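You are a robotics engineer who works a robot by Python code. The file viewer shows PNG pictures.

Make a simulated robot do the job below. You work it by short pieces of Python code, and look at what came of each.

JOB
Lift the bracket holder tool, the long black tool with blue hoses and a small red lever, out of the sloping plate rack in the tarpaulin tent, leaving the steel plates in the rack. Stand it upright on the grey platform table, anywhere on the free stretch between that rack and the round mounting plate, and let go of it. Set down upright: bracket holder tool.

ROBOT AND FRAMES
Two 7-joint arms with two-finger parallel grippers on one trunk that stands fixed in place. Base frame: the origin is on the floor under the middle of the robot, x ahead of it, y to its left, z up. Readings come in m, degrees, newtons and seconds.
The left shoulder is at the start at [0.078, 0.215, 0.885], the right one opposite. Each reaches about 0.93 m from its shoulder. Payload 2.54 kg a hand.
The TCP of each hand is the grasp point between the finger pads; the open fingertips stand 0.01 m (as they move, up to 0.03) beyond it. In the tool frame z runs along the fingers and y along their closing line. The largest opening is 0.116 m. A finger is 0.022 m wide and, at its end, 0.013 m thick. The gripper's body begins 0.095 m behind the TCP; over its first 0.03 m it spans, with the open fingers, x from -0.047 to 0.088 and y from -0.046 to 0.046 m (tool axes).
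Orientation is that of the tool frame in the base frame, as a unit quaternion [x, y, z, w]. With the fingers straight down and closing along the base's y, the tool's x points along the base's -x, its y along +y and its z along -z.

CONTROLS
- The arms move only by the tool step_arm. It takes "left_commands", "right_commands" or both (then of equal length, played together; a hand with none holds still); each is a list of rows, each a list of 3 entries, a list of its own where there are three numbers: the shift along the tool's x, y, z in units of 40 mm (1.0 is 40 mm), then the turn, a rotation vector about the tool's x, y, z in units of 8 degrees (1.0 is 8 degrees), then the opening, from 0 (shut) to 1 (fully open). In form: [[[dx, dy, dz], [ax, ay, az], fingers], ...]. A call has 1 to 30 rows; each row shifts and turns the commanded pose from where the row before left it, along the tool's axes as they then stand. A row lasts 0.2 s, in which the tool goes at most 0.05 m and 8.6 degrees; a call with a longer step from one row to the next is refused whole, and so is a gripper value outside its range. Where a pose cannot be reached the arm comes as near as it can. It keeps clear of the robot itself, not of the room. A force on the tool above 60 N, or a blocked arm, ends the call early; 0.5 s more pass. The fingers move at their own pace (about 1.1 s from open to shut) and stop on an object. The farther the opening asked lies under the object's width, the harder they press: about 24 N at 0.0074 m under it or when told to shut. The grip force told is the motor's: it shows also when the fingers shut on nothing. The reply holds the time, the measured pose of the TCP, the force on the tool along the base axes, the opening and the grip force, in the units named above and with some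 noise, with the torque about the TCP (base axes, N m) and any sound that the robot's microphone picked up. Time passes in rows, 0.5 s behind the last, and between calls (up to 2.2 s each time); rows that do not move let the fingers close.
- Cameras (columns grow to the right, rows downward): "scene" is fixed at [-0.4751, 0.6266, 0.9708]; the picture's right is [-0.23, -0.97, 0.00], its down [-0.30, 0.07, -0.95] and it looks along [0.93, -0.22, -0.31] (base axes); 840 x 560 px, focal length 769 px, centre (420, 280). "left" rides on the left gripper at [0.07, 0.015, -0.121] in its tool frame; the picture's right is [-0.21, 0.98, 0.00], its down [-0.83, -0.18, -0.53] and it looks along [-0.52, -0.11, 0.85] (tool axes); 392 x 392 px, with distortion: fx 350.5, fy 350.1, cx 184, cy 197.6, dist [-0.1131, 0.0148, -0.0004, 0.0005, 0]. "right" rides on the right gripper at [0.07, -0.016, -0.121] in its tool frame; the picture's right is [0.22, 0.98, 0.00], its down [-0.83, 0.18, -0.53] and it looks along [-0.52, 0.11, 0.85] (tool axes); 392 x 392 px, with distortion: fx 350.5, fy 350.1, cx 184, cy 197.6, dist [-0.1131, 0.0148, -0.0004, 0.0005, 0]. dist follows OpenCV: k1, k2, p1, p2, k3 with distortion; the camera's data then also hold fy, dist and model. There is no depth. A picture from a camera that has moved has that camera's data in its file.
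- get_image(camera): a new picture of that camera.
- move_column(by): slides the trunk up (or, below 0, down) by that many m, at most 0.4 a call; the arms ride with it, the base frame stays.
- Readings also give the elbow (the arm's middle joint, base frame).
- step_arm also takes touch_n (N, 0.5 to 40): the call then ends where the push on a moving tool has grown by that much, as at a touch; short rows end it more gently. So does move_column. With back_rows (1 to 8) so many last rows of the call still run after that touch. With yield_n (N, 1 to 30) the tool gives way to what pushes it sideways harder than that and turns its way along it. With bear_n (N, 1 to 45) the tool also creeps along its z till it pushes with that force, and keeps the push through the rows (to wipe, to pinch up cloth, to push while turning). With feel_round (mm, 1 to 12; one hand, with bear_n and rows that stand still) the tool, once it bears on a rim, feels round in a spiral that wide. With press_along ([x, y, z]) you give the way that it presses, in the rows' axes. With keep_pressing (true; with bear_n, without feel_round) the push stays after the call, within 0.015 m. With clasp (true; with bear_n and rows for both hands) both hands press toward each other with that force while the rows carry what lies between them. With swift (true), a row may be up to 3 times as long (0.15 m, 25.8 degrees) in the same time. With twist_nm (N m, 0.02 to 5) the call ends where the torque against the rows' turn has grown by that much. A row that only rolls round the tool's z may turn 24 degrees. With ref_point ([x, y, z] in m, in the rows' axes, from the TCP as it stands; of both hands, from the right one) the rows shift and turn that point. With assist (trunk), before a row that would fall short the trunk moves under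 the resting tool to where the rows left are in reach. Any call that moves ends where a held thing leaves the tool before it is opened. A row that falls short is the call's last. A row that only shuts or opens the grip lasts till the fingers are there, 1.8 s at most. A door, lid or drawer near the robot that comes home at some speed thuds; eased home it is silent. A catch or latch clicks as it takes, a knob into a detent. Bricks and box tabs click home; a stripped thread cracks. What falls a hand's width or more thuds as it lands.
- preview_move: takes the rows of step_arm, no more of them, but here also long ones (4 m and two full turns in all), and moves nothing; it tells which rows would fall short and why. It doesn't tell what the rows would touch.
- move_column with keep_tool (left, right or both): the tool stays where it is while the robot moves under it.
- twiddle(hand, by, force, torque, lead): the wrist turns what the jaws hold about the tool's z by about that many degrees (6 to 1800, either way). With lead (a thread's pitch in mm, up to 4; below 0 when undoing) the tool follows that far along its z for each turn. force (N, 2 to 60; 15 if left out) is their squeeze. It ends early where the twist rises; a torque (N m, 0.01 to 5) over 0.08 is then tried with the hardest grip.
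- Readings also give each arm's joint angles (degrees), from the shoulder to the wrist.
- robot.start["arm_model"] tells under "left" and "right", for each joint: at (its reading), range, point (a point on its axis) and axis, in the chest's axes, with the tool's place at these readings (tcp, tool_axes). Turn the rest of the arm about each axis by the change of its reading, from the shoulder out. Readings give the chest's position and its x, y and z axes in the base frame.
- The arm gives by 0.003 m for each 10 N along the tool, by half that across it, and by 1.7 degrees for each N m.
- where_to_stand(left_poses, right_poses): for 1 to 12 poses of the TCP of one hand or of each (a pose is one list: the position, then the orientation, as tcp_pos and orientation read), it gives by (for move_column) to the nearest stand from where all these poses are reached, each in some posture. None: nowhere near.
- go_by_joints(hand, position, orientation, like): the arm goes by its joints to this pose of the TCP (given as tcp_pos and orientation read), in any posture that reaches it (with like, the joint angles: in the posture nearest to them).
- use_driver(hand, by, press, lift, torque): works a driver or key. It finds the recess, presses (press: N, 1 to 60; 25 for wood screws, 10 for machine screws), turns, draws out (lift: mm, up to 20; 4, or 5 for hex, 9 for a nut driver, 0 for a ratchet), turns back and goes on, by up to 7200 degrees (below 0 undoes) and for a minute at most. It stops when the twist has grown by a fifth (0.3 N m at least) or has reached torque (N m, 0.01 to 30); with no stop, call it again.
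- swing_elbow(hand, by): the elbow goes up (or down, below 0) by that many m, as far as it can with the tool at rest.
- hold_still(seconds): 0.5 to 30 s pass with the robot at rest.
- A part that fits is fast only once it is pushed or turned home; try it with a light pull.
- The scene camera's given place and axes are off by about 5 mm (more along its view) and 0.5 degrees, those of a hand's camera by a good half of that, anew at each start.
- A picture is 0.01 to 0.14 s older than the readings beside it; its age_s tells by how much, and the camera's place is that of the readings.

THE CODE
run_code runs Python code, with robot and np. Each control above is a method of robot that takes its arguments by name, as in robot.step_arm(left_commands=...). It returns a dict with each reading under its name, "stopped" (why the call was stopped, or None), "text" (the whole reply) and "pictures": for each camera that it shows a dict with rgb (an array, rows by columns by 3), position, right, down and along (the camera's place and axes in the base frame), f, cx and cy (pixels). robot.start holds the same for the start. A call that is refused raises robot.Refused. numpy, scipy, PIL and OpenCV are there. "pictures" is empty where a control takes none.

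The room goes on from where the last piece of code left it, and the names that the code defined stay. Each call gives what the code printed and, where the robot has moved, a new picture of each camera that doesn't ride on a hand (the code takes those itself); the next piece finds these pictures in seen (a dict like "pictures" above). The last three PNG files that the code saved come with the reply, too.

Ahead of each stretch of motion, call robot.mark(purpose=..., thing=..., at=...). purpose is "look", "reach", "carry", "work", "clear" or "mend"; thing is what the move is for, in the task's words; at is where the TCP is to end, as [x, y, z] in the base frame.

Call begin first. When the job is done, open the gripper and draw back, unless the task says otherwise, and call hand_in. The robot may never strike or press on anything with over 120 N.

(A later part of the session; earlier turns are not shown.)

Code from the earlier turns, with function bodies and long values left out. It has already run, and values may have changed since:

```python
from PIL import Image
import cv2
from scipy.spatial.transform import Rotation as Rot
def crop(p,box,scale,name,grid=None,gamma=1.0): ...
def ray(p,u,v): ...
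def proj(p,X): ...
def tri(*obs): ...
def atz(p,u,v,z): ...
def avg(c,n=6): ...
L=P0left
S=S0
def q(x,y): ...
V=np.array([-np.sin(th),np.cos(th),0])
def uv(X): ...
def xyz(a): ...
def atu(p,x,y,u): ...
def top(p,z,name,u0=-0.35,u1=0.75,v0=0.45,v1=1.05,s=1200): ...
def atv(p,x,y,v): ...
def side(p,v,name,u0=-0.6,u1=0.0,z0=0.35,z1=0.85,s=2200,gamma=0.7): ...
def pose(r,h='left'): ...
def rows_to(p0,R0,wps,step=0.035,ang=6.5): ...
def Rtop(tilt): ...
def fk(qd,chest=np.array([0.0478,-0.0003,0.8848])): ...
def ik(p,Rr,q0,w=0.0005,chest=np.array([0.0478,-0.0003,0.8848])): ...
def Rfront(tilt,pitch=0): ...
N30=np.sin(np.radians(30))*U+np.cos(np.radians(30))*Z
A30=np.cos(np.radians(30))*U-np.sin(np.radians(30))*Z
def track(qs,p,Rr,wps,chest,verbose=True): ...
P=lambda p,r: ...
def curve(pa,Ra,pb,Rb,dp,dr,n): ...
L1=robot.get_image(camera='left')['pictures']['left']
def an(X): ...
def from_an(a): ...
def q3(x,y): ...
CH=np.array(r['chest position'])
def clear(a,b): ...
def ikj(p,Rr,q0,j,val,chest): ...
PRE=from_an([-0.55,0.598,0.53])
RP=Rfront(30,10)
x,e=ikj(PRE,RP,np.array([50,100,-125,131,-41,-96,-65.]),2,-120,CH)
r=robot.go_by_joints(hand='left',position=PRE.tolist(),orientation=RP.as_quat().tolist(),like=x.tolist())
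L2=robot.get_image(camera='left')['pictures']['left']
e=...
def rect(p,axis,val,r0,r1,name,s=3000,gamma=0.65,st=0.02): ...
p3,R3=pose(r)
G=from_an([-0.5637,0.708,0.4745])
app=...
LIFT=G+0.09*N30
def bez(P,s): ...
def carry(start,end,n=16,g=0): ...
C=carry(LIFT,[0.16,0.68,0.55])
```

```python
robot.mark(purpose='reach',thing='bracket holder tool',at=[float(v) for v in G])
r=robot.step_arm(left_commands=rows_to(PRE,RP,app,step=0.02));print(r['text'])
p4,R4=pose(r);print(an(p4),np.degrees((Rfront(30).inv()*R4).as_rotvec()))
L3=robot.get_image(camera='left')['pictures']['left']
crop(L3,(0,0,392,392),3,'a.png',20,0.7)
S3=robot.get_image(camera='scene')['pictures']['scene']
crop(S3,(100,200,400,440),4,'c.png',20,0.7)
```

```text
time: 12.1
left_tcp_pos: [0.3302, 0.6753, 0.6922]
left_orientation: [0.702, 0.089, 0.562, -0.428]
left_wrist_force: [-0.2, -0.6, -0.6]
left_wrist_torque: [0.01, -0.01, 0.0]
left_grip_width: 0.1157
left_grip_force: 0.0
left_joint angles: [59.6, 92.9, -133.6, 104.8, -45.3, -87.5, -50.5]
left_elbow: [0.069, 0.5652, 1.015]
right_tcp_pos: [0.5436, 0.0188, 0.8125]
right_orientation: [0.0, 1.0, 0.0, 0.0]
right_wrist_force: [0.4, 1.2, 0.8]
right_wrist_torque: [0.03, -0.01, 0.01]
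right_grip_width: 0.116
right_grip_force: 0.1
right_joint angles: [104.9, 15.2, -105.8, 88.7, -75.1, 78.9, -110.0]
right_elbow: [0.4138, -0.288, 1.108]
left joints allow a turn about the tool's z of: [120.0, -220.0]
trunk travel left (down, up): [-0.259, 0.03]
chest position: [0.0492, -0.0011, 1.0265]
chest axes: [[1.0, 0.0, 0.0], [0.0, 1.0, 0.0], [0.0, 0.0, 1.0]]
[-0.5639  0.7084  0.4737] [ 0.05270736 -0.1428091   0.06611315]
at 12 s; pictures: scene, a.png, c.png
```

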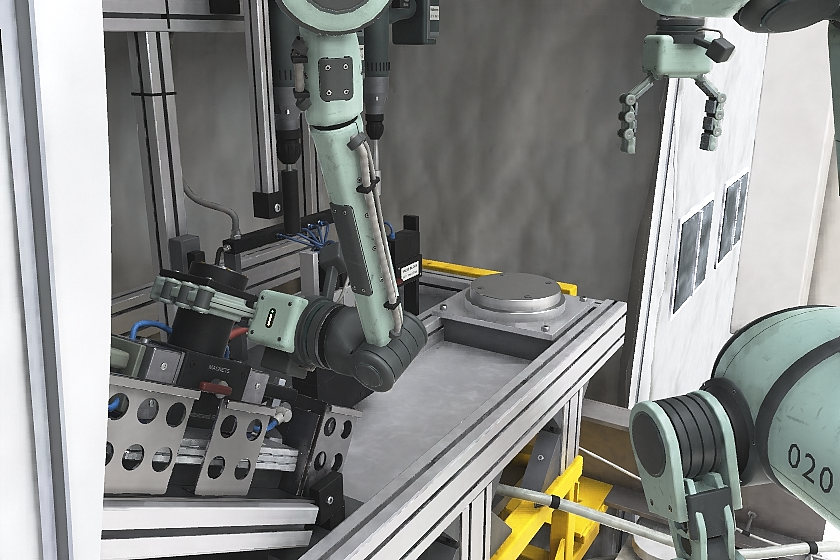

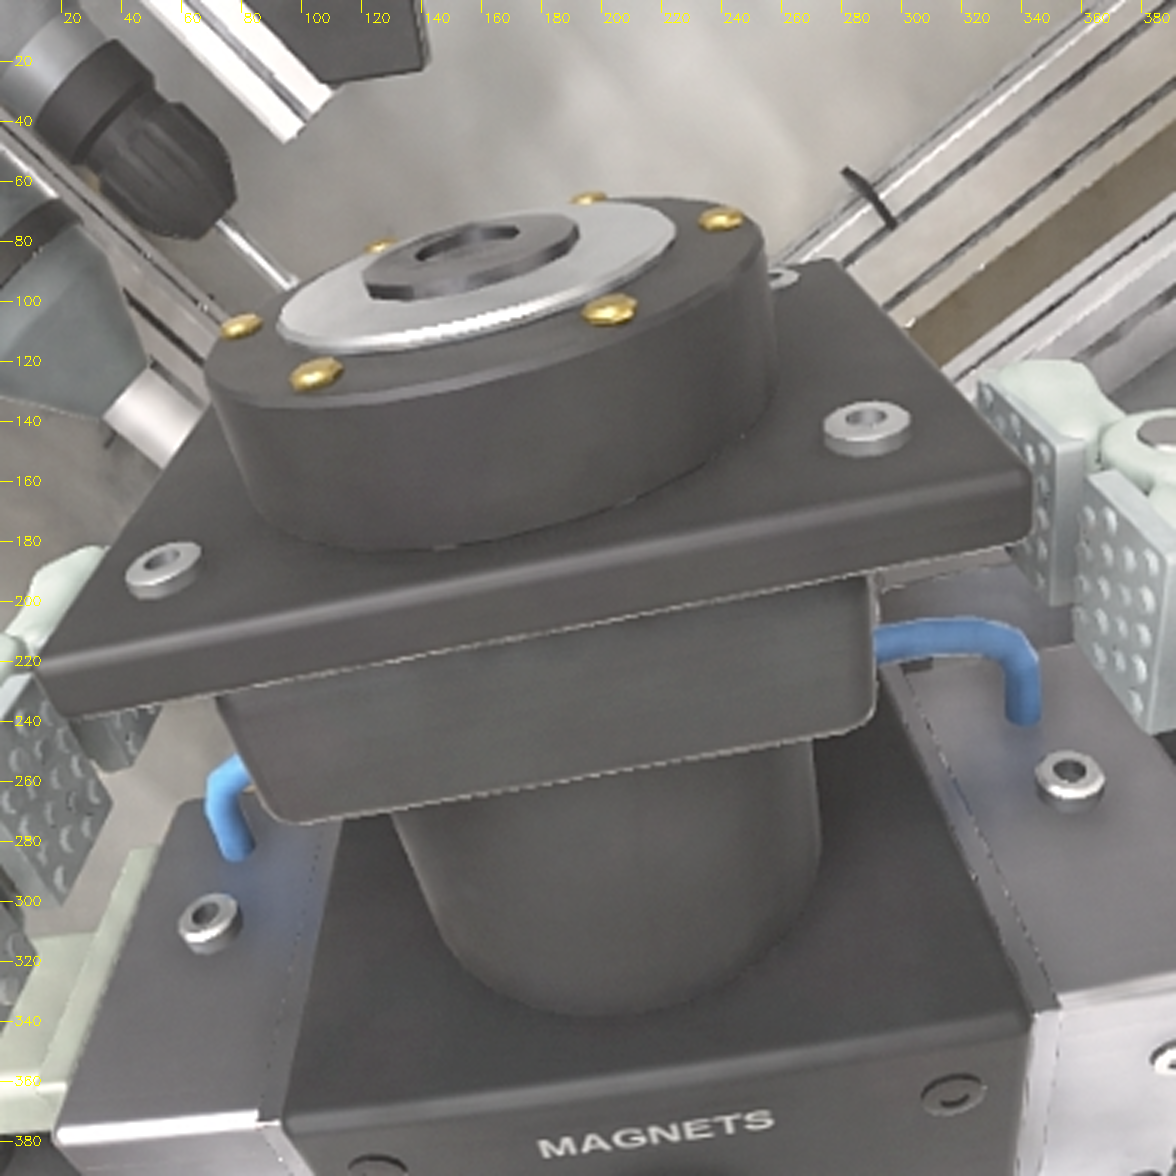

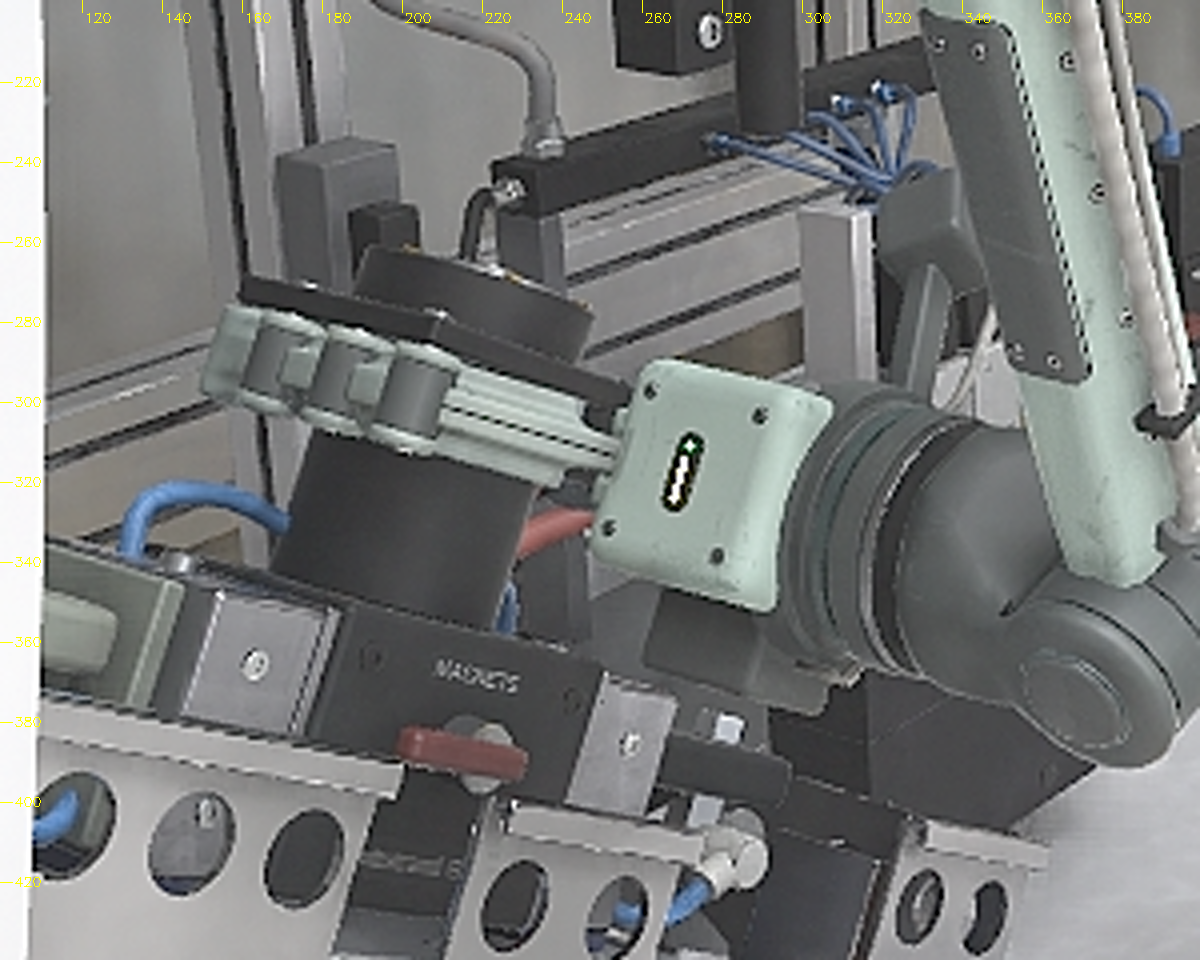

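```python
r=robot.step_arm(left_commands=[[[0,0,0],[0,0,0],0.0]]);print(r['text'])
p4,R4=pose(r);print(an(p4),np.degrees((Rfront(30).inv()*R4).as_rotvec()))
L4=robot.get_image(camera='left')['pictures']['left']
crop(L4,(0,0,392,392),3,'a.png',20,0.7)
S4=robot.get_image(camera='scene')['pictures']['scene']
crop(S4,(100,200,400,500),4,'c.png',20,0.7)
```

```text
time: 13.7
left_tcp_pos: [0.3304, 0.6753, 0.6924]
left_orientation: [0.702, 0.088, 0.563, -0.426]
left_wrist_force: [1.8, -1.1, 0.3]
left_mean force: [0.87, 0.0, 0.23]
left_wrist_torque: [0.23, -0.2, 0.49]
left_grip_width: 0.066
left_grip_force: 24.0
left_joint angles: [59.6, 92.9, -133.6, 104.8, -45.4, -87.4, -50.5]
left_elbow: [0.069, 0.5652, 1.015]
right_tcp_pos: [0.5436, 0.0187, 0.8124]
right_orientation: [0.0, 1.0, 0.0, 0.0]
right_wrist_force: [-0.5, -0.8, 0.5]
right_mean force: [0.12, -0.11, 0.04]
right_wrist_torque: [-0.02, 0.01, 0.0]
right_grip_width: 0.116
right_grip_force: 0.1
right_joint angles: [104.9, 15.2, -105.8, 88.7, -75.1, 78.9, -110.0]
right_elbow: [0.4138, -0.288, 1.108]
left joints allow a turn about the tool's z of: [120.0, -220.0]
trunk travel left (down, up): [-0.262, 0.027]
chest position: [0.0493, -0.0011, 1.0265]
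chest axes: [[1.0, 0.0, -0.0002], [0.0, 1.0, 0.0], [0.0002, 0.0, 1.0]]
[-0.5638  0.7085  0.474 ] [-0.18286758 -0.03374026 -0.03159437]
at 14 s; pictures: scene, a.png, c.png
```

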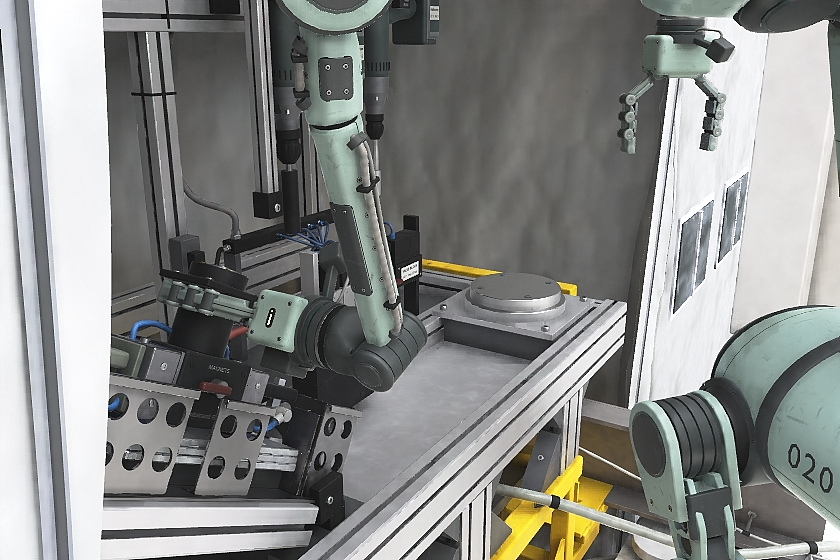

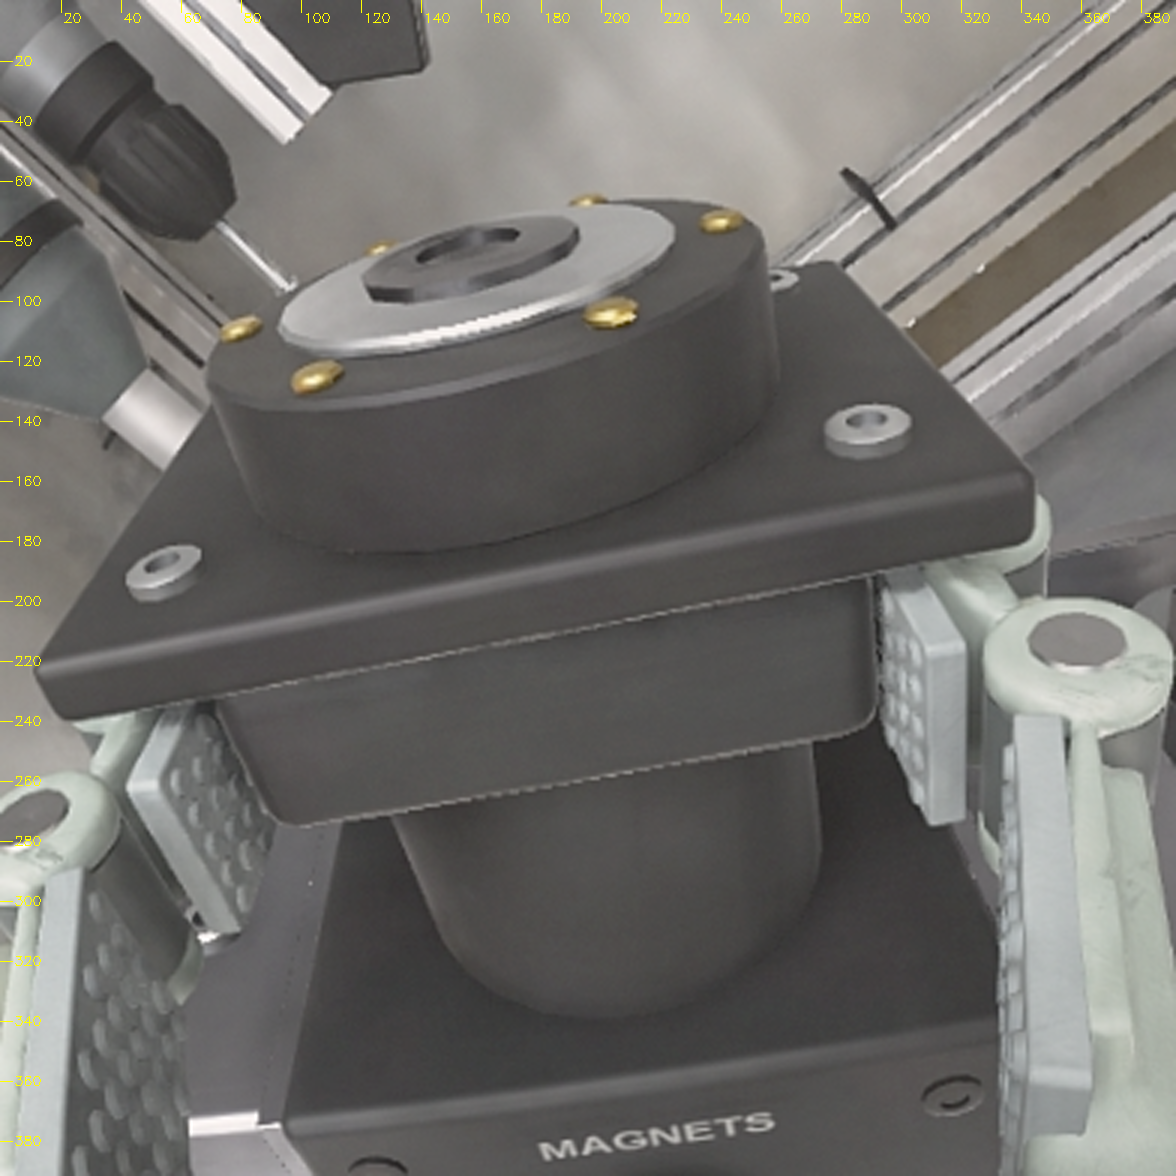

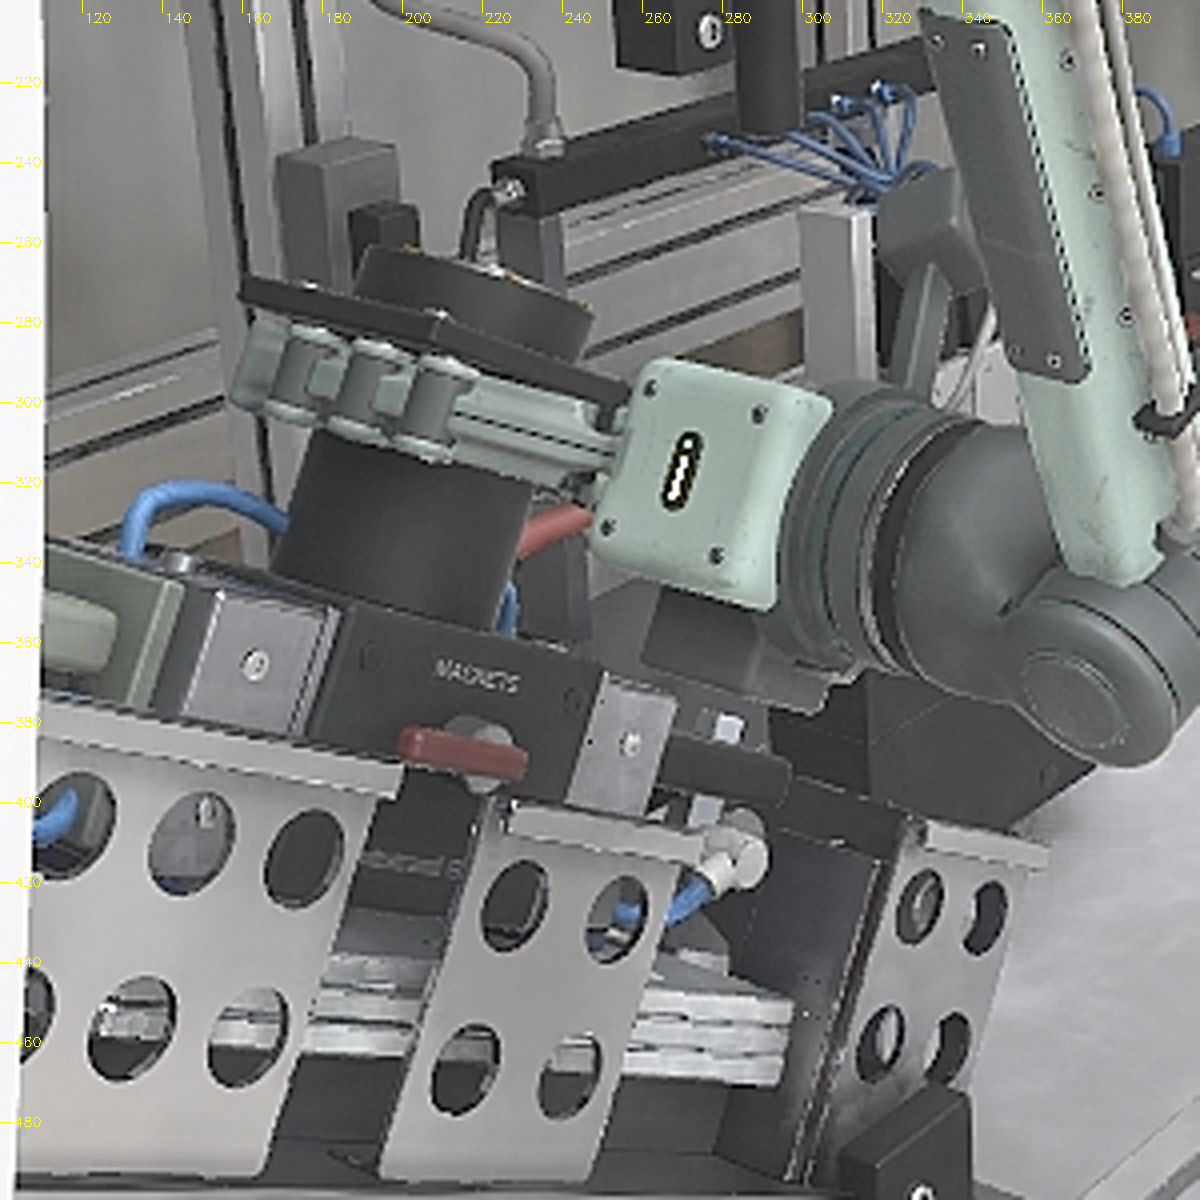

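```python
END=xyz([0.16,0.68,0.524])
robot.mark(purpose='carry',thing='bracket holder tool',at=[float(v) for v in END])
rows=[[[d/40,0,0],[0,0,0],0.0] for d in (3,5,7,8,7)]
r=robot.step_arm(left_commands=rows);print(r['text'])
p5,R5=pose(r);print(an(p5),np.degrees((Rfront(30).inv()*R5).as_rotvec()))
L5=robot.get_image(camera='left')['pictures']['left']
crop(L5,(0,0,392,392),2,'a.png',20,0.7)
S5=robot.get_image(camera='scene')['pictures']['scene']
crop(S5,(100,200,400,500),4,'c.png',20,0.7)
```

```text
time: 15.9
left_tcp_pos: [0.3406, 0.6621, 0.7191]
left_orientation: [0.705, 0.089, 0.562, -0.423]
left_wrist_force: [0.3, -0.6, -28.3]
left_wrist_torque: [-0.65, -0.74, 0.02]
left_grip_width: 0.066
left_grip_force: 24.6
left_joint angles: [60.7, 98.2, -129.2, 111.0, -46.7, -83.9, -56.4]
left_elbow: [0.0434, 0.5641, 1.0304]
right_tcp_pos: [0.544, 0.021, 0.812]
right_orientation: [0.0, 1.0, -0.002, -0.001]
right_wrist_force: [-0.1, -0.5, -0.1]
right_wrist_torque: [0.03, 0.02, -0.01]
right_grip_width: 0.116
right_grip_force: 0.0
right_joint angles: [104.9, 15.2, -105.8, 88.7, -75.1, 78.9, -110.0]
right_elbow: [0.4138, -0.289, 1.1088]
left joints allow a turn about the tool's z of: [110.0, -230.0]
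trunk travel left (down, up): [-0.262, 0.027]
chest position: [0.049, 0.0026, 1.025]
chest axes: [[1.0, 0.0, -0.0012], [0.0, 1.0, -0.003], [0.0012, 0.003, 1.0]]
[-0.5628  0.7066  0.5054] [-0.49628861 -0.38725062 -0.22616942]
at 16 s; pictures: scene, a.png, c.png
```

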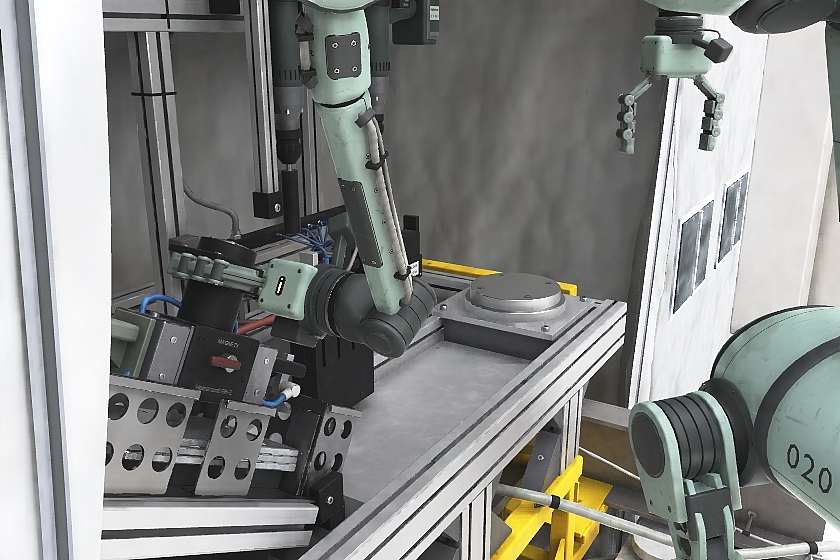

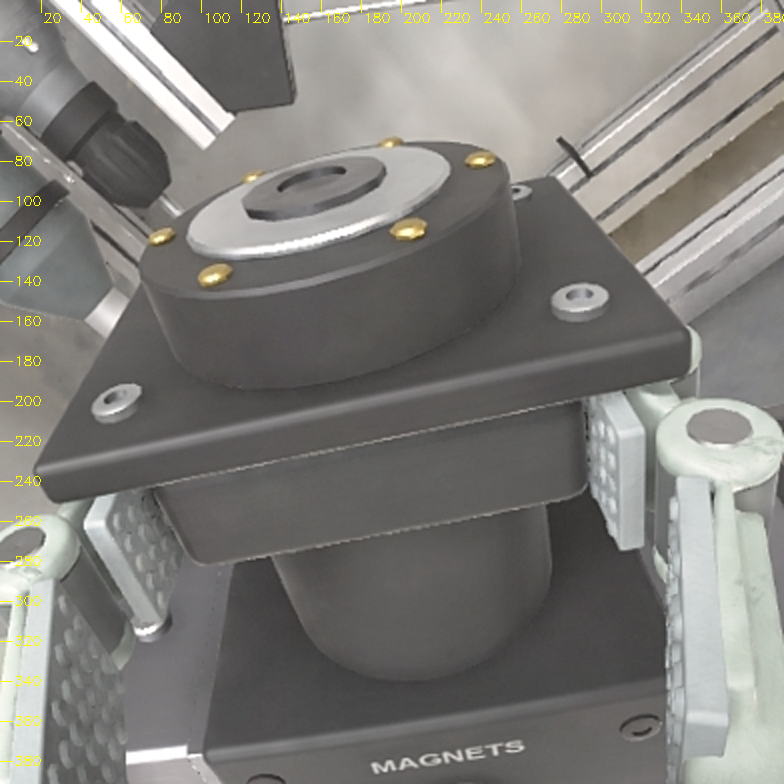

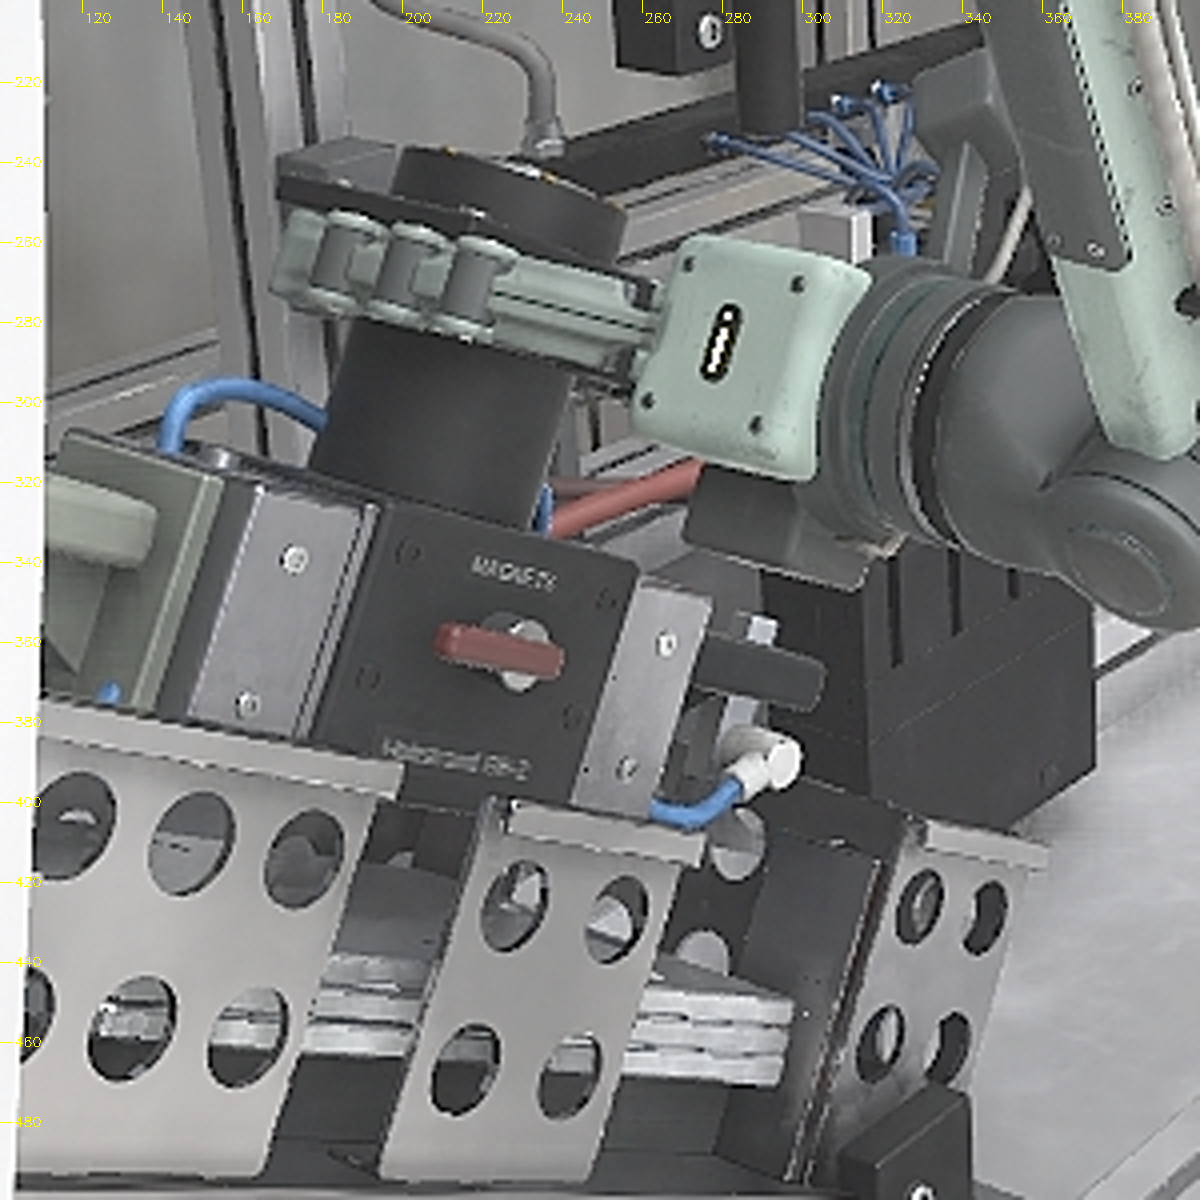

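```python
r=robot.hold_still(seconds=0.6);print(r['text'])
p5,R5=pose(r);print(an(p5),np.degrees((Rfront(30).inv()*R5).as_rotvec()))
q5=np.array(r['left_joint angles']);CH=np.array(r['chest position'])
def tq(x,F=28.):
    def com(y):
        a,b,_=fk(y,CH);return (a+b.apply([-0.07,0,-0.004]))[2]
    return np.array([(com(x+np.eye(7)[i]*0.1)-com(x))/np.radians(0.1)*F for i in range(7)])
print('now',tq(q5).round(1),'rated worst: shoulder %.1f elbow %.1f wrist %.1f'%(24.9*0.93,24.9*0.58,24.9*0.235))
x=q5
for p,Rr,g in [(LIFT,Rfront(30),0)]+C:
    x,e=ik(p,Rr,x,w=0.001,chest=CH);print(x.round(0),round(e,3),tq(x).round(1))
```

```text
time: 16.5
left_tcp_pos: [0.3404, 0.6633, 0.7189]
left_orientation: [0.705, 0.089, 0.563, -0.422]
left_wrist_force: [-0.1, -0.7, -28.3]
left_mean force: [0.03, -0.07, -29.01]
left_wrist_torque: [-0.64, -0.73, -0.01]
left_grip_width: 0.066
left_grip_force: 23.7
left_joint angles: [60.7, 98.1, -129.3, 110.8, -46.7, -84.0, -56.3]
left_elbow: [0.0434, 0.5641, 1.0304]
right_tcp_pos: [0.5441, 0.0212, 0.8117]
right_orientation: [0.0, 1.0, -0.002, -0.001]
right_wrist_force: [0.3, -0.3, 0.1]
right_mean force: [-0.25, -0.16, 0.03]
right_wrist_torque: [0.01, -0.04, 0.03]
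right_grip_width: 0.116
right_grip_force: 0.1
right_joint angles: [104.9, 15.2, -105.8, 88.7, -75.1, 78.9, -110.0]
right_elbow: [0.4124, -0.2898, 1.1082]
trunk travel left (down, up): [-0.262, 0.027]
chest position: [0.0492, 0.0028, 1.025]
chest axes: [[1.0, 0.0, -0.0015], [0.0, 1.0, -0.0033], [0.0015, 0.0033, 1.0]]
[-0.5636  0.7073  0.5047] [-0.58676562 -0.31696245 -0.33967028]
now [ 6.6  6.4  8.1 -2.4 -3.  -5.8 -1. ] rated worst: shoulder 23.2 elbow 14.4 wrist 5.9
[  63.  104. -122.  120.  -45.  -80.  -66.] 0.001 [ 7.2  5.7  9.6 -1.3 -3.9 -5.2 -1. ]
[  63.  103. -121.  121.  -43.  -81.  -69.] 0.0 [ 7.5  5.5  9.8 -1.  -4.2 -5.  -1. ]
[  64.  101. -120.  123.  -42.  -83.  -71.] 0.0 [ 7.8  5.1  9.8 -0.8 -4.4 -4.8 -1. ]
[  65.   99. -120.  124.  -39.  -85.  -72.] 0.0 [ 8.3  4.7  9.7 -0.5 -4.6 -4.6 -0.9]
[  66.   95. -120.  124.  -37.  -88.  -72.] 0.0 [ 8.8  4.3  9.6 -0.3 -4.8 -4.4 -0.8]
[  67.   90. -119.  124.  -35.  -92.  -71.] 0.0 [ 9.4  3.9  9.4 -0.1 -4.9 -4.2 -0.7]
[  67.   84. -118.  124.  -32.  -96.  -68.] 0.0 [10.1  3.7  9.2  0.  -4.9 -4.1 -0.6]
[  66.   79. -117.  122.  -30.  -99.  -65.] 0.0 [10.7  3.4  9.   0.1 -4.9 -4.  -0.5]
[  65.   73. -116.  119.  -27. -102.  -62.] 0.0 [11.4  3.3  8.8  0.1 -4.9 -4.  -0.3]
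[  63.   67. -114.  116.  -26. -105.  -58.] 0.0 [12.   3.1  8.6  0.1 -4.9 -3.9 -0.2]
[  61.   61. -112.  112.  -24. -106.  -55.] 0.0 [12.6  3.   8.3  0.  -4.9 -3.9 -0.1]
[  60.   55. -111.  107.  -23. -107.  -53.] 0.0 [13.1  2.8  8.  -0.  -4.9 -4.  -0. ]
[  58.   50. -110.  101.  -22. -107.  -51.] 0.0 [13.5  2.7  7.6 -0.2 -4.8 -4.1  0. ]
[  56.   45. -110.   94.  -22. -106.  -50.] 0.0 [13.9  2.6  7.1 -0.5 -4.7 -4.2  0. ]
[  53.   40. -109.   87.  -21. -105.  -48.] 0.0 [14.2  2.6  6.5 -0.8 -4.6 -4.4  0. ]
[  50.   35. -109.   79.  -21. -102.  -45.] 0.0 [14.4  2.6  5.8 -1.3 -4.5 -4.6  0. ]
[  47.   31. -109.   69.  -21.  -99.  -42.] 0.001 [14.5  2.7  4.9 -1.9 -4.2 -4.8  0. ]
at 16 s; pictures: scene
```

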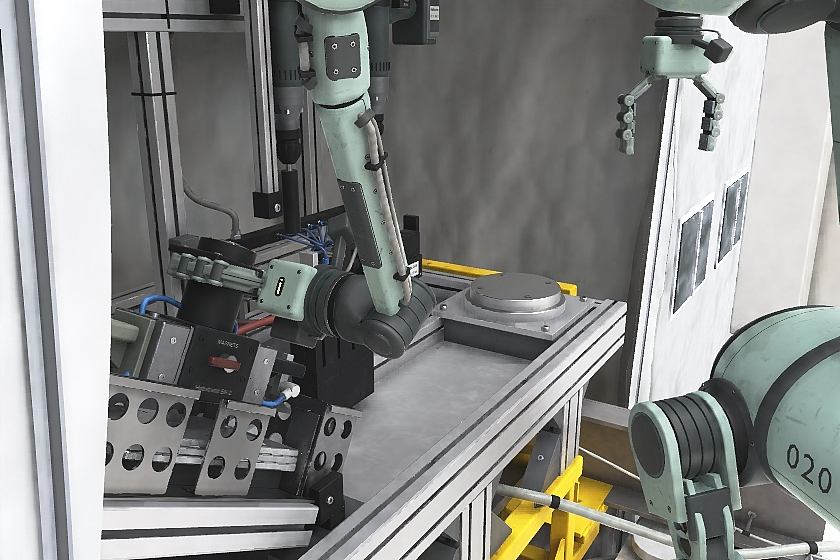

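```python
bar=from_an([-0.43,0.704,0.43])
for yaw in (0,25):
    Rr=Rot.from_rotvec(np.radians(yaw)*N30)*Rfront(30)*Rot.from_rotvec([0,0,np.pi/2])
    print('right hand on bar',yaw,robot.where_to_stand(left_poses=[P(p5,R5)],right_poses=[P(bar,Rr)])['text'])
# dense path
pts=[(p5+(LIFT-p5)*s,30.) for s in np.linspace(0,1,30)]
s0=uv(LIFT);end=[0.16,0.68,0.555]
for s in np.linspace(0,1,200)[1:]:
    k=np.clip((s-0.08)/0.67,0,1);k=k*k*(3-2*k)
    pts.append((xyz(bez([s0,s0+[0.04,0,0.05],[end[0]-0.005,end[1],0.765],end],s)),30*(1-k)))
PP=np.array([p for p,t in pts]);TT=np.array([t for p,t in pts]);D=np.r_[0,np.cumsum(np.linalg.norm(np.diff(PP,axis=0),axis=1))];print(D[-1])
def seg(d0,d1,n):
    w=np.minimum(np.minimum(np.arange(1,n+1),np.arange(n,0,-1)),3.);ds=d0+(d1-d0)*np.cumsum(w)/w.sum()
    return [(np.array([np.interp(d,D,PP[:,i]) for i in range(3)]),Rfront(np.interp(d,D,TT)),0) for d in ds]
W1=seg(0,0.26,16);print(uv(W1[-1][0]))
print(robot.preview_move(left_commands=rows_to(p5,R5,W1))['text'])
print(robot.preview_move(left_commands=rows_to(p5,R5,seg(0,D[-1],30)))['text'])
```

```text
right hand on bar 0 by: None
right hand on bar 25 by: None
0.5476197701310939
[-0.0135  0.6943  0.7618]
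every row is in reach
every row is in reach
at 16 s; pictures: scene
```

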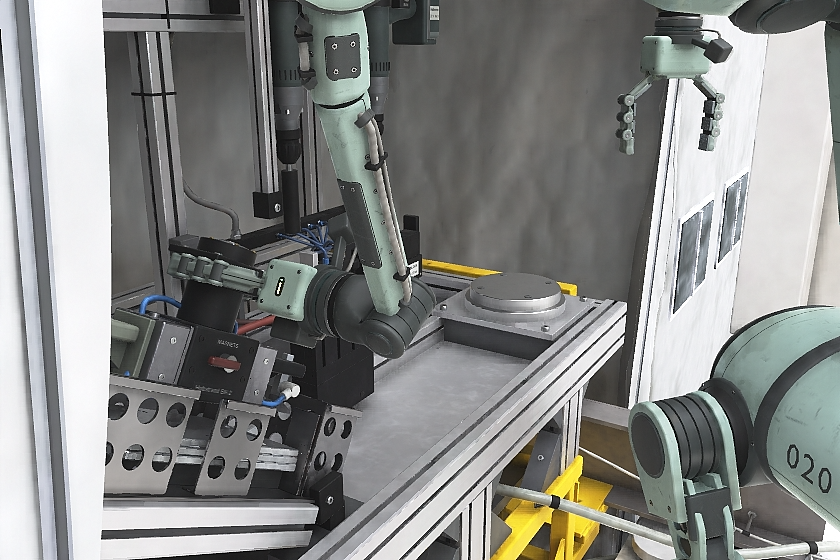

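```python
X,e=tri((L2,*q3(250,148)),(L3,*q3(222,220)),(L5,81,101));print('chuck',uv(X),e)
X,e=tri((L2,*q3(308,88)),(L3,*q3(289,144)),(L5,104,74));print('post',uv(X),e)
for v in (0.75,0.8,0.85,0.9,0.95,1.0,1.05):
    X=atv(S,291,232,v);d=(X-S['position'])@S['along']
    print(v,uv(X),'chuck dia %.3f'%(24*d/769),[proj(p,X).round(0) for p in (L,L1,L2,L3,L5)])
```

```text
chuck [-0.3489  0.9744  0.7646] [0.0019, 0.0006, 0.0024]
post [-0.3097  0.9762  0.7651] [0.0011, 0.0015, 0.0004]
0.75 [-0.0653  0.75    0.7267] chuck dia 0.031 [array([398., 297.]), array([461., 161.]), array([355., -85.]), array([ 519., -246.]), array([ 490., -126.])]
0.8 [-0.0104  0.8     0.708 ] chuck dia 0.033 [array([372., 336.]), array([533., 186.]), array([ 401., -116.]), array([ 558., -245.]), array([ 523., -143.])]
0.85 [0.0445 0.85   0.6893] chuck dia 0.035 [array([354., 362.]), array([589., 205.]), array([ 436., -139.]), array([ 584., -245.]), array([ 546., -155.])]
0.9 [0.0993 0.9    0.6705] chuck dia 0.038 [array([340., 382.]), array([635., 221.]), array([ 464., -157.]), array([ 602., -246.]), array([ 563., -165.])]
0.95 [0.1542 0.95   0.6518] chuck dia 0.040 [array([330., 396.]), array([678., 235.]), array([ 487., -173.]), array([ 615., -246.]), array([ 576., -172.])]
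1.0 [0.2091 1.     0.633 ] chuck dia 0.042 [array([322., 407.]), array([721., 247.]), array([ 507., -188.]), array([ 625., -247.]), array([ 586., -179.])]
1.05 [0.264  1.05   0.6143] chuck dia 0.045 [array([315., 416.]), array([769., 259.]), array([ 526., -202.]), array([ 633., -248.]), array([ 595., -184.])]
at 16 s; pictures: none, as the robot has not moved
```

```python
robot.mark(purpose='carry',thing='bracket holder tool',at=[float(v) for v in END])
r=robot.step_arm(left_commands=rows_to(p5,R5,W1));print(r['text'])
p6,R6=pose(r);print(uv(p6),uv(W1[-1][0]),np.degrees((W1[-1][1].inv()*R6).as_rotvec()))
L6=robot.get_image(camera='left')['pictures']['left']
crop(L6,(0,0,392,392),2,'a.png',20,0.7)
S6=robot.get_image(camera='scene')['pictures']['scene']
crop(S6,(100,150,520,500),3,'c.png',20,0.7)
W2=seg(0.26,D[-1],17)
print(robot.preview_move(left_commands=rows_to(p6,R6,W2+[(xyz([0.16,0.68,0.52]),Rfront(0),0),(xyz([0.16,0.58,0.53]),Rfront(0),0)]))['text'])
```

```text
time: 20.7
left_tcp_pos: [0.4883, 0.4953, 0.7609]
left_orientation: [0.675, 0.208, 0.628, -0.326]
left_wrist_force: [0.3, -0.7, -28.0]
left_wrist_torque: [-0.23, -0.26, 0.05]
left_grip_width: 0.066
left_grip_force: 23.7
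left_joint angles: [64.9, 75.9, -114.7, 121.1, -28.5, -101.0, -63.4]
left_elbow: [0.1672, 0.5475, 0.9696]
right_tcp_pos: [0.544, 0.021, 0.8122]
right_orientation: [0.0, 1.0, -0.001, -0.001]
right_wrist_force: [0.4, 0.0, -0.4]
right_wrist_torque: [-0.02, 0.01, -0.02]
right_grip_width: 0.116
right_grip_force: 0.1
right_joint angles: [105.1, 15.2, -105.9, 88.7, -74.8, 78.9, -110.0]
right_elbow: [0.4093, -0.2857, 1.1091]
left joints allow a turn about the tool's z of: [120.0, -240.0]
trunk travel left (down, up): [-0.262, 0.027]
chest position: [0.0496, 0.0013, 1.0248]
chest axes: [[1.0, 0.0, -0.0023], [0.0, 1.0, -0.0023], [0.0023, 0.0023, 1.0]]
[-0.0122  0.6954  0.7609] [-0.0135  0.6943  0.7618] [0.17607985 0.07178707 0.44124505]
every row is in reach
at 21 s; pictures: scene, a.png, c.png
```

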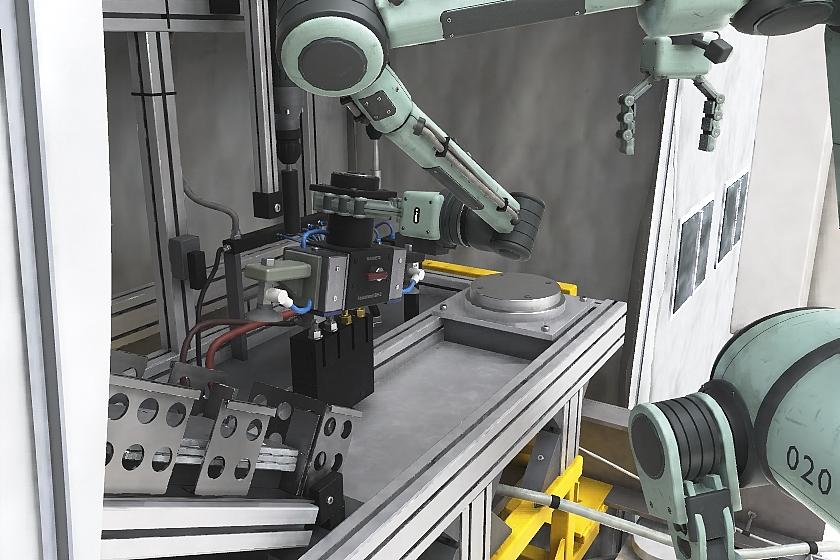

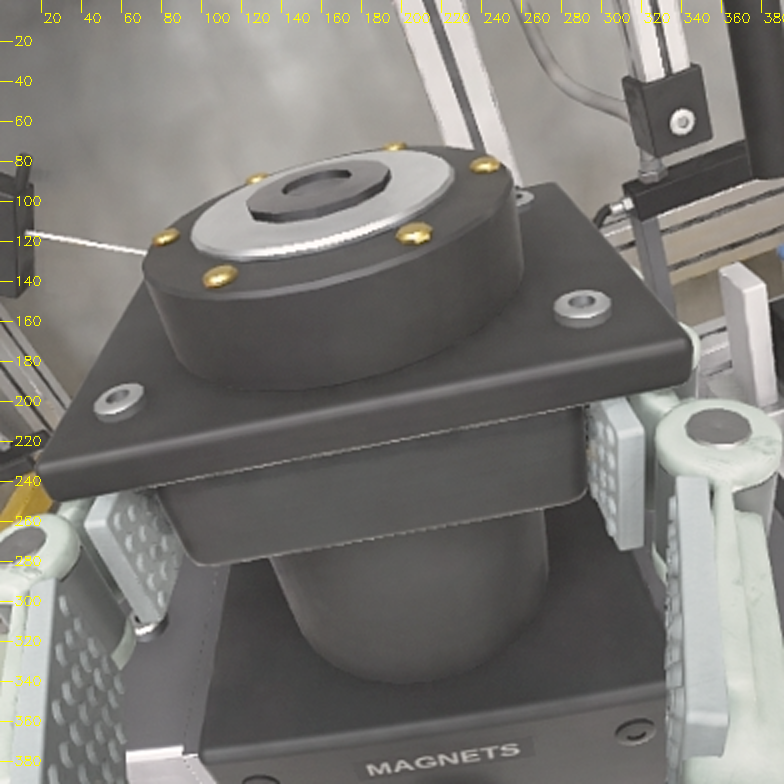

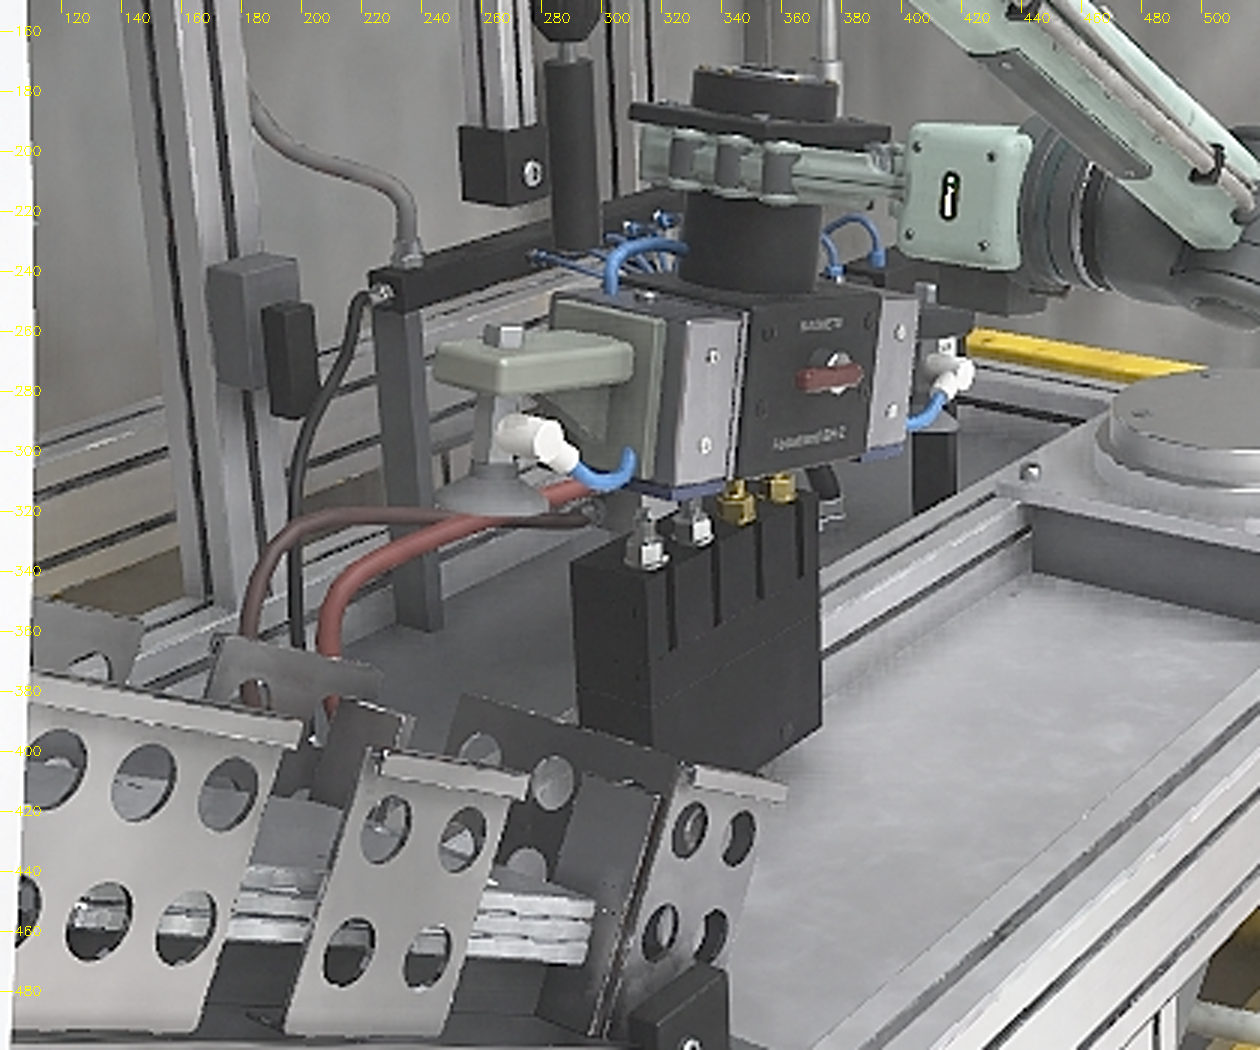

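```python
W2=[(p-np.array([0,0,0.010])*((i+1)/17)**2,Rr,g) for i,(p,Rr,g) in enumerate(seg(0.26,D[-1],17))]
r=robot.step_arm(left_commands=rows_to(p6,R6,W2));print(r['text'])
p7,R7=pose(r);print(uv(p7),np.degrees((Rfront(0).inv()*R7).as_rotvec()))
L7=robot.get_image(camera='left')['pictures']['left']
crop(L7,(0,0,392,392),2,'a.png',20,0.7)
S7=robot.get_image(camera='scene')['pictures']['scene']
crop(S7,(270,260,640,520),3,'c.png',20,0.7)
```

```text
time: 24.7
left_tcp_pos: [0.5982, 0.3633, 0.5458]
left_orientation: [0.656, 0.264, 0.653, -0.271]
left_wrist_force: [-0.3, 0.4, -28.8]
left_wrist_torque: [0.07, -0.05, 0.02]
left_grip_width: 0.066
left_grip_force: 24.0
left_joint angles: [46.3, 30.6, -108.2, 68.3, -21.7, -98.5, -42.2]
left_elbow: [0.2981, 0.377, 0.8033]
right_tcp_pos: [0.5444, 0.0206, 0.812]
right_orientation: [0.0, 1.0, -0.001, -0.001]
right_wrist_force: [0.5, -0.8, 0.1]
right_wrist_torque: [-0.01, -0.02, -0.05]
right_grip_width: 0.116
right_grip_force: 0.1
right_joint angles: [105.0, 15.2, -106.0, 88.7, -75.0, 78.8, -110.0]
right_elbow: [0.4112, -0.2881, 1.1074]
left joints allow a turn about the tool's z of: [150.0, -230.0]
trunk travel left (down, up): [-0.262, 0.027]
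chest position: [0.0501, 0.002, 1.025]
chest axes: [[1.0, 0.0, -0.0028], [0.0, 1.0, -0.0018], [0.0028, 0.0018, 1.0]]
[0.159  0.6816 0.5458] [ 0.06054615 -0.01075529  0.61704013]
at 25 s; pictures: scene, a.png, c.png
```

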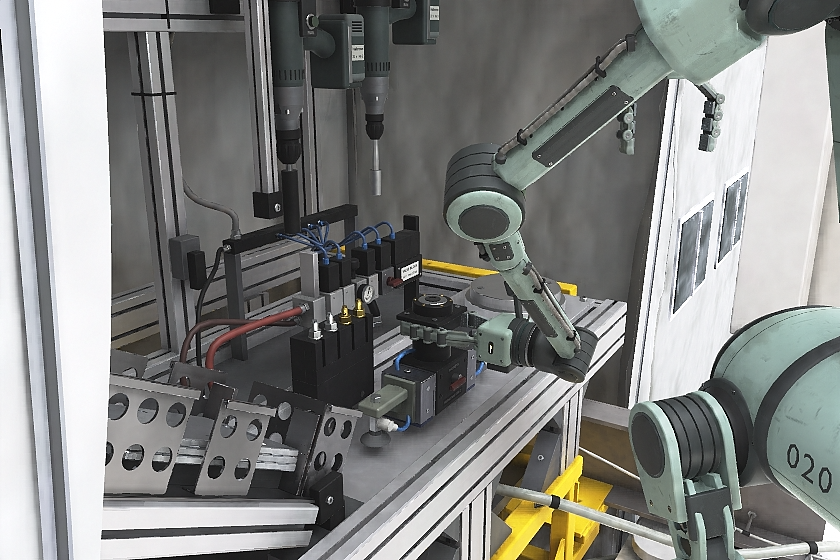

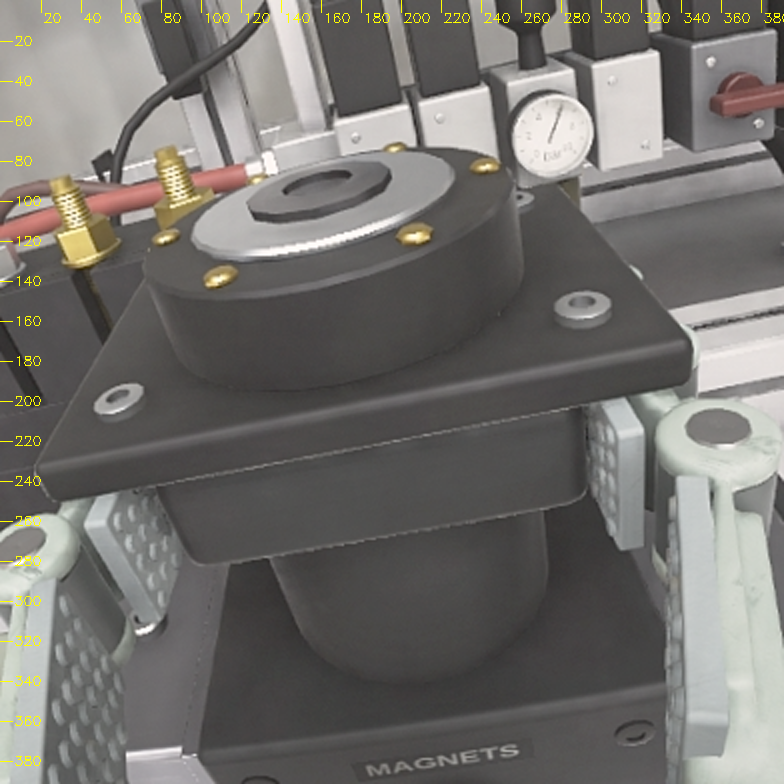

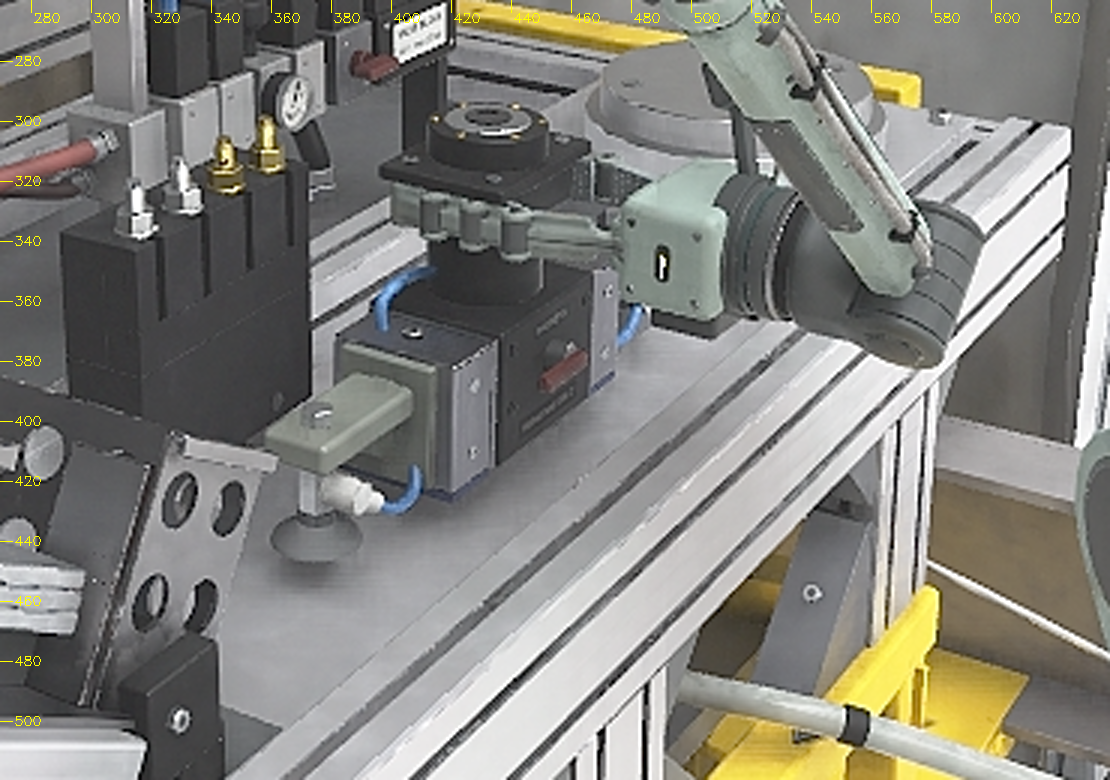

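```python
rows=[[[-d/40,0,0],[0,0,(-0.3/8 if i<3 else 0)],0.0] for i,d in enumerate([4,4,3,2]+[1.2]*12)]
r=robot.step_arm(left_commands=rows,touch_n=14);print(r['text'])
p8,R8=pose(r);print(uv(p8),np.degrees((Rfront(0).inv()*R8).as_rotvec()))
S8=robot.get_image(camera='scene')['pictures']['scene']
crop(S8,(270,260,640,520),3,'c.png',20,0.7)
```

```text
time: 27.6
left_tcp_pos: [0.5999, 0.3617, 0.5286]
left_orientation: [0.656, 0.271, 0.652, -0.267]
left_wrist_force: [3.6, -1.5, -20.9]
left_wrist_torque: [0.15, 0.18, 0.0]
left_grip_width: 0.066
left_grip_force: 23.9
left_joint angles: [44.7, 28.4, -107.3, 63.6, -21.6, -96.4, -40.3]
left_elbow: [0.2986, 0.3653, 0.7982]
right_tcp_pos: [0.5443, 0.0205, 0.8114]
right_orientation: [0.0, 1.0, -0.001, -0.001]
right_wrist_force: [-0.8, 0.0, -0.6]
right_wrist_torque: [-0.03, 0.04, 0.02]
right_grip_width: 0.116
right_grip_force: 0.0
right_joint angles: [105.0, 15.2, -105.9, 88.7, -75.0, 78.8, -110.0]
right_elbow: [0.4112, -0.2881, 1.1074]
left joints allow a turn about the tool's z of: [150.0, -230.0]
trunk travel left (down, up): [-0.262, 0.027]
chest position: [0.0496, 0.0016, 1.0249]
chest axes: [[1.0, 0.0, -0.0022], [0.0, 1.0, -0.0012], [0.0022, 0.0012, 1.0]]
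stopped in row 12 (left hand): the force on the tool changed by as much as was asked; the commanded pose now lies on the row's line, as far along as the tool got
[0.1613 0.6817 0.5286] [ 0.31619813 -0.42251669 -0.17760966]
at 28 s; pictures: scene, c.png
```

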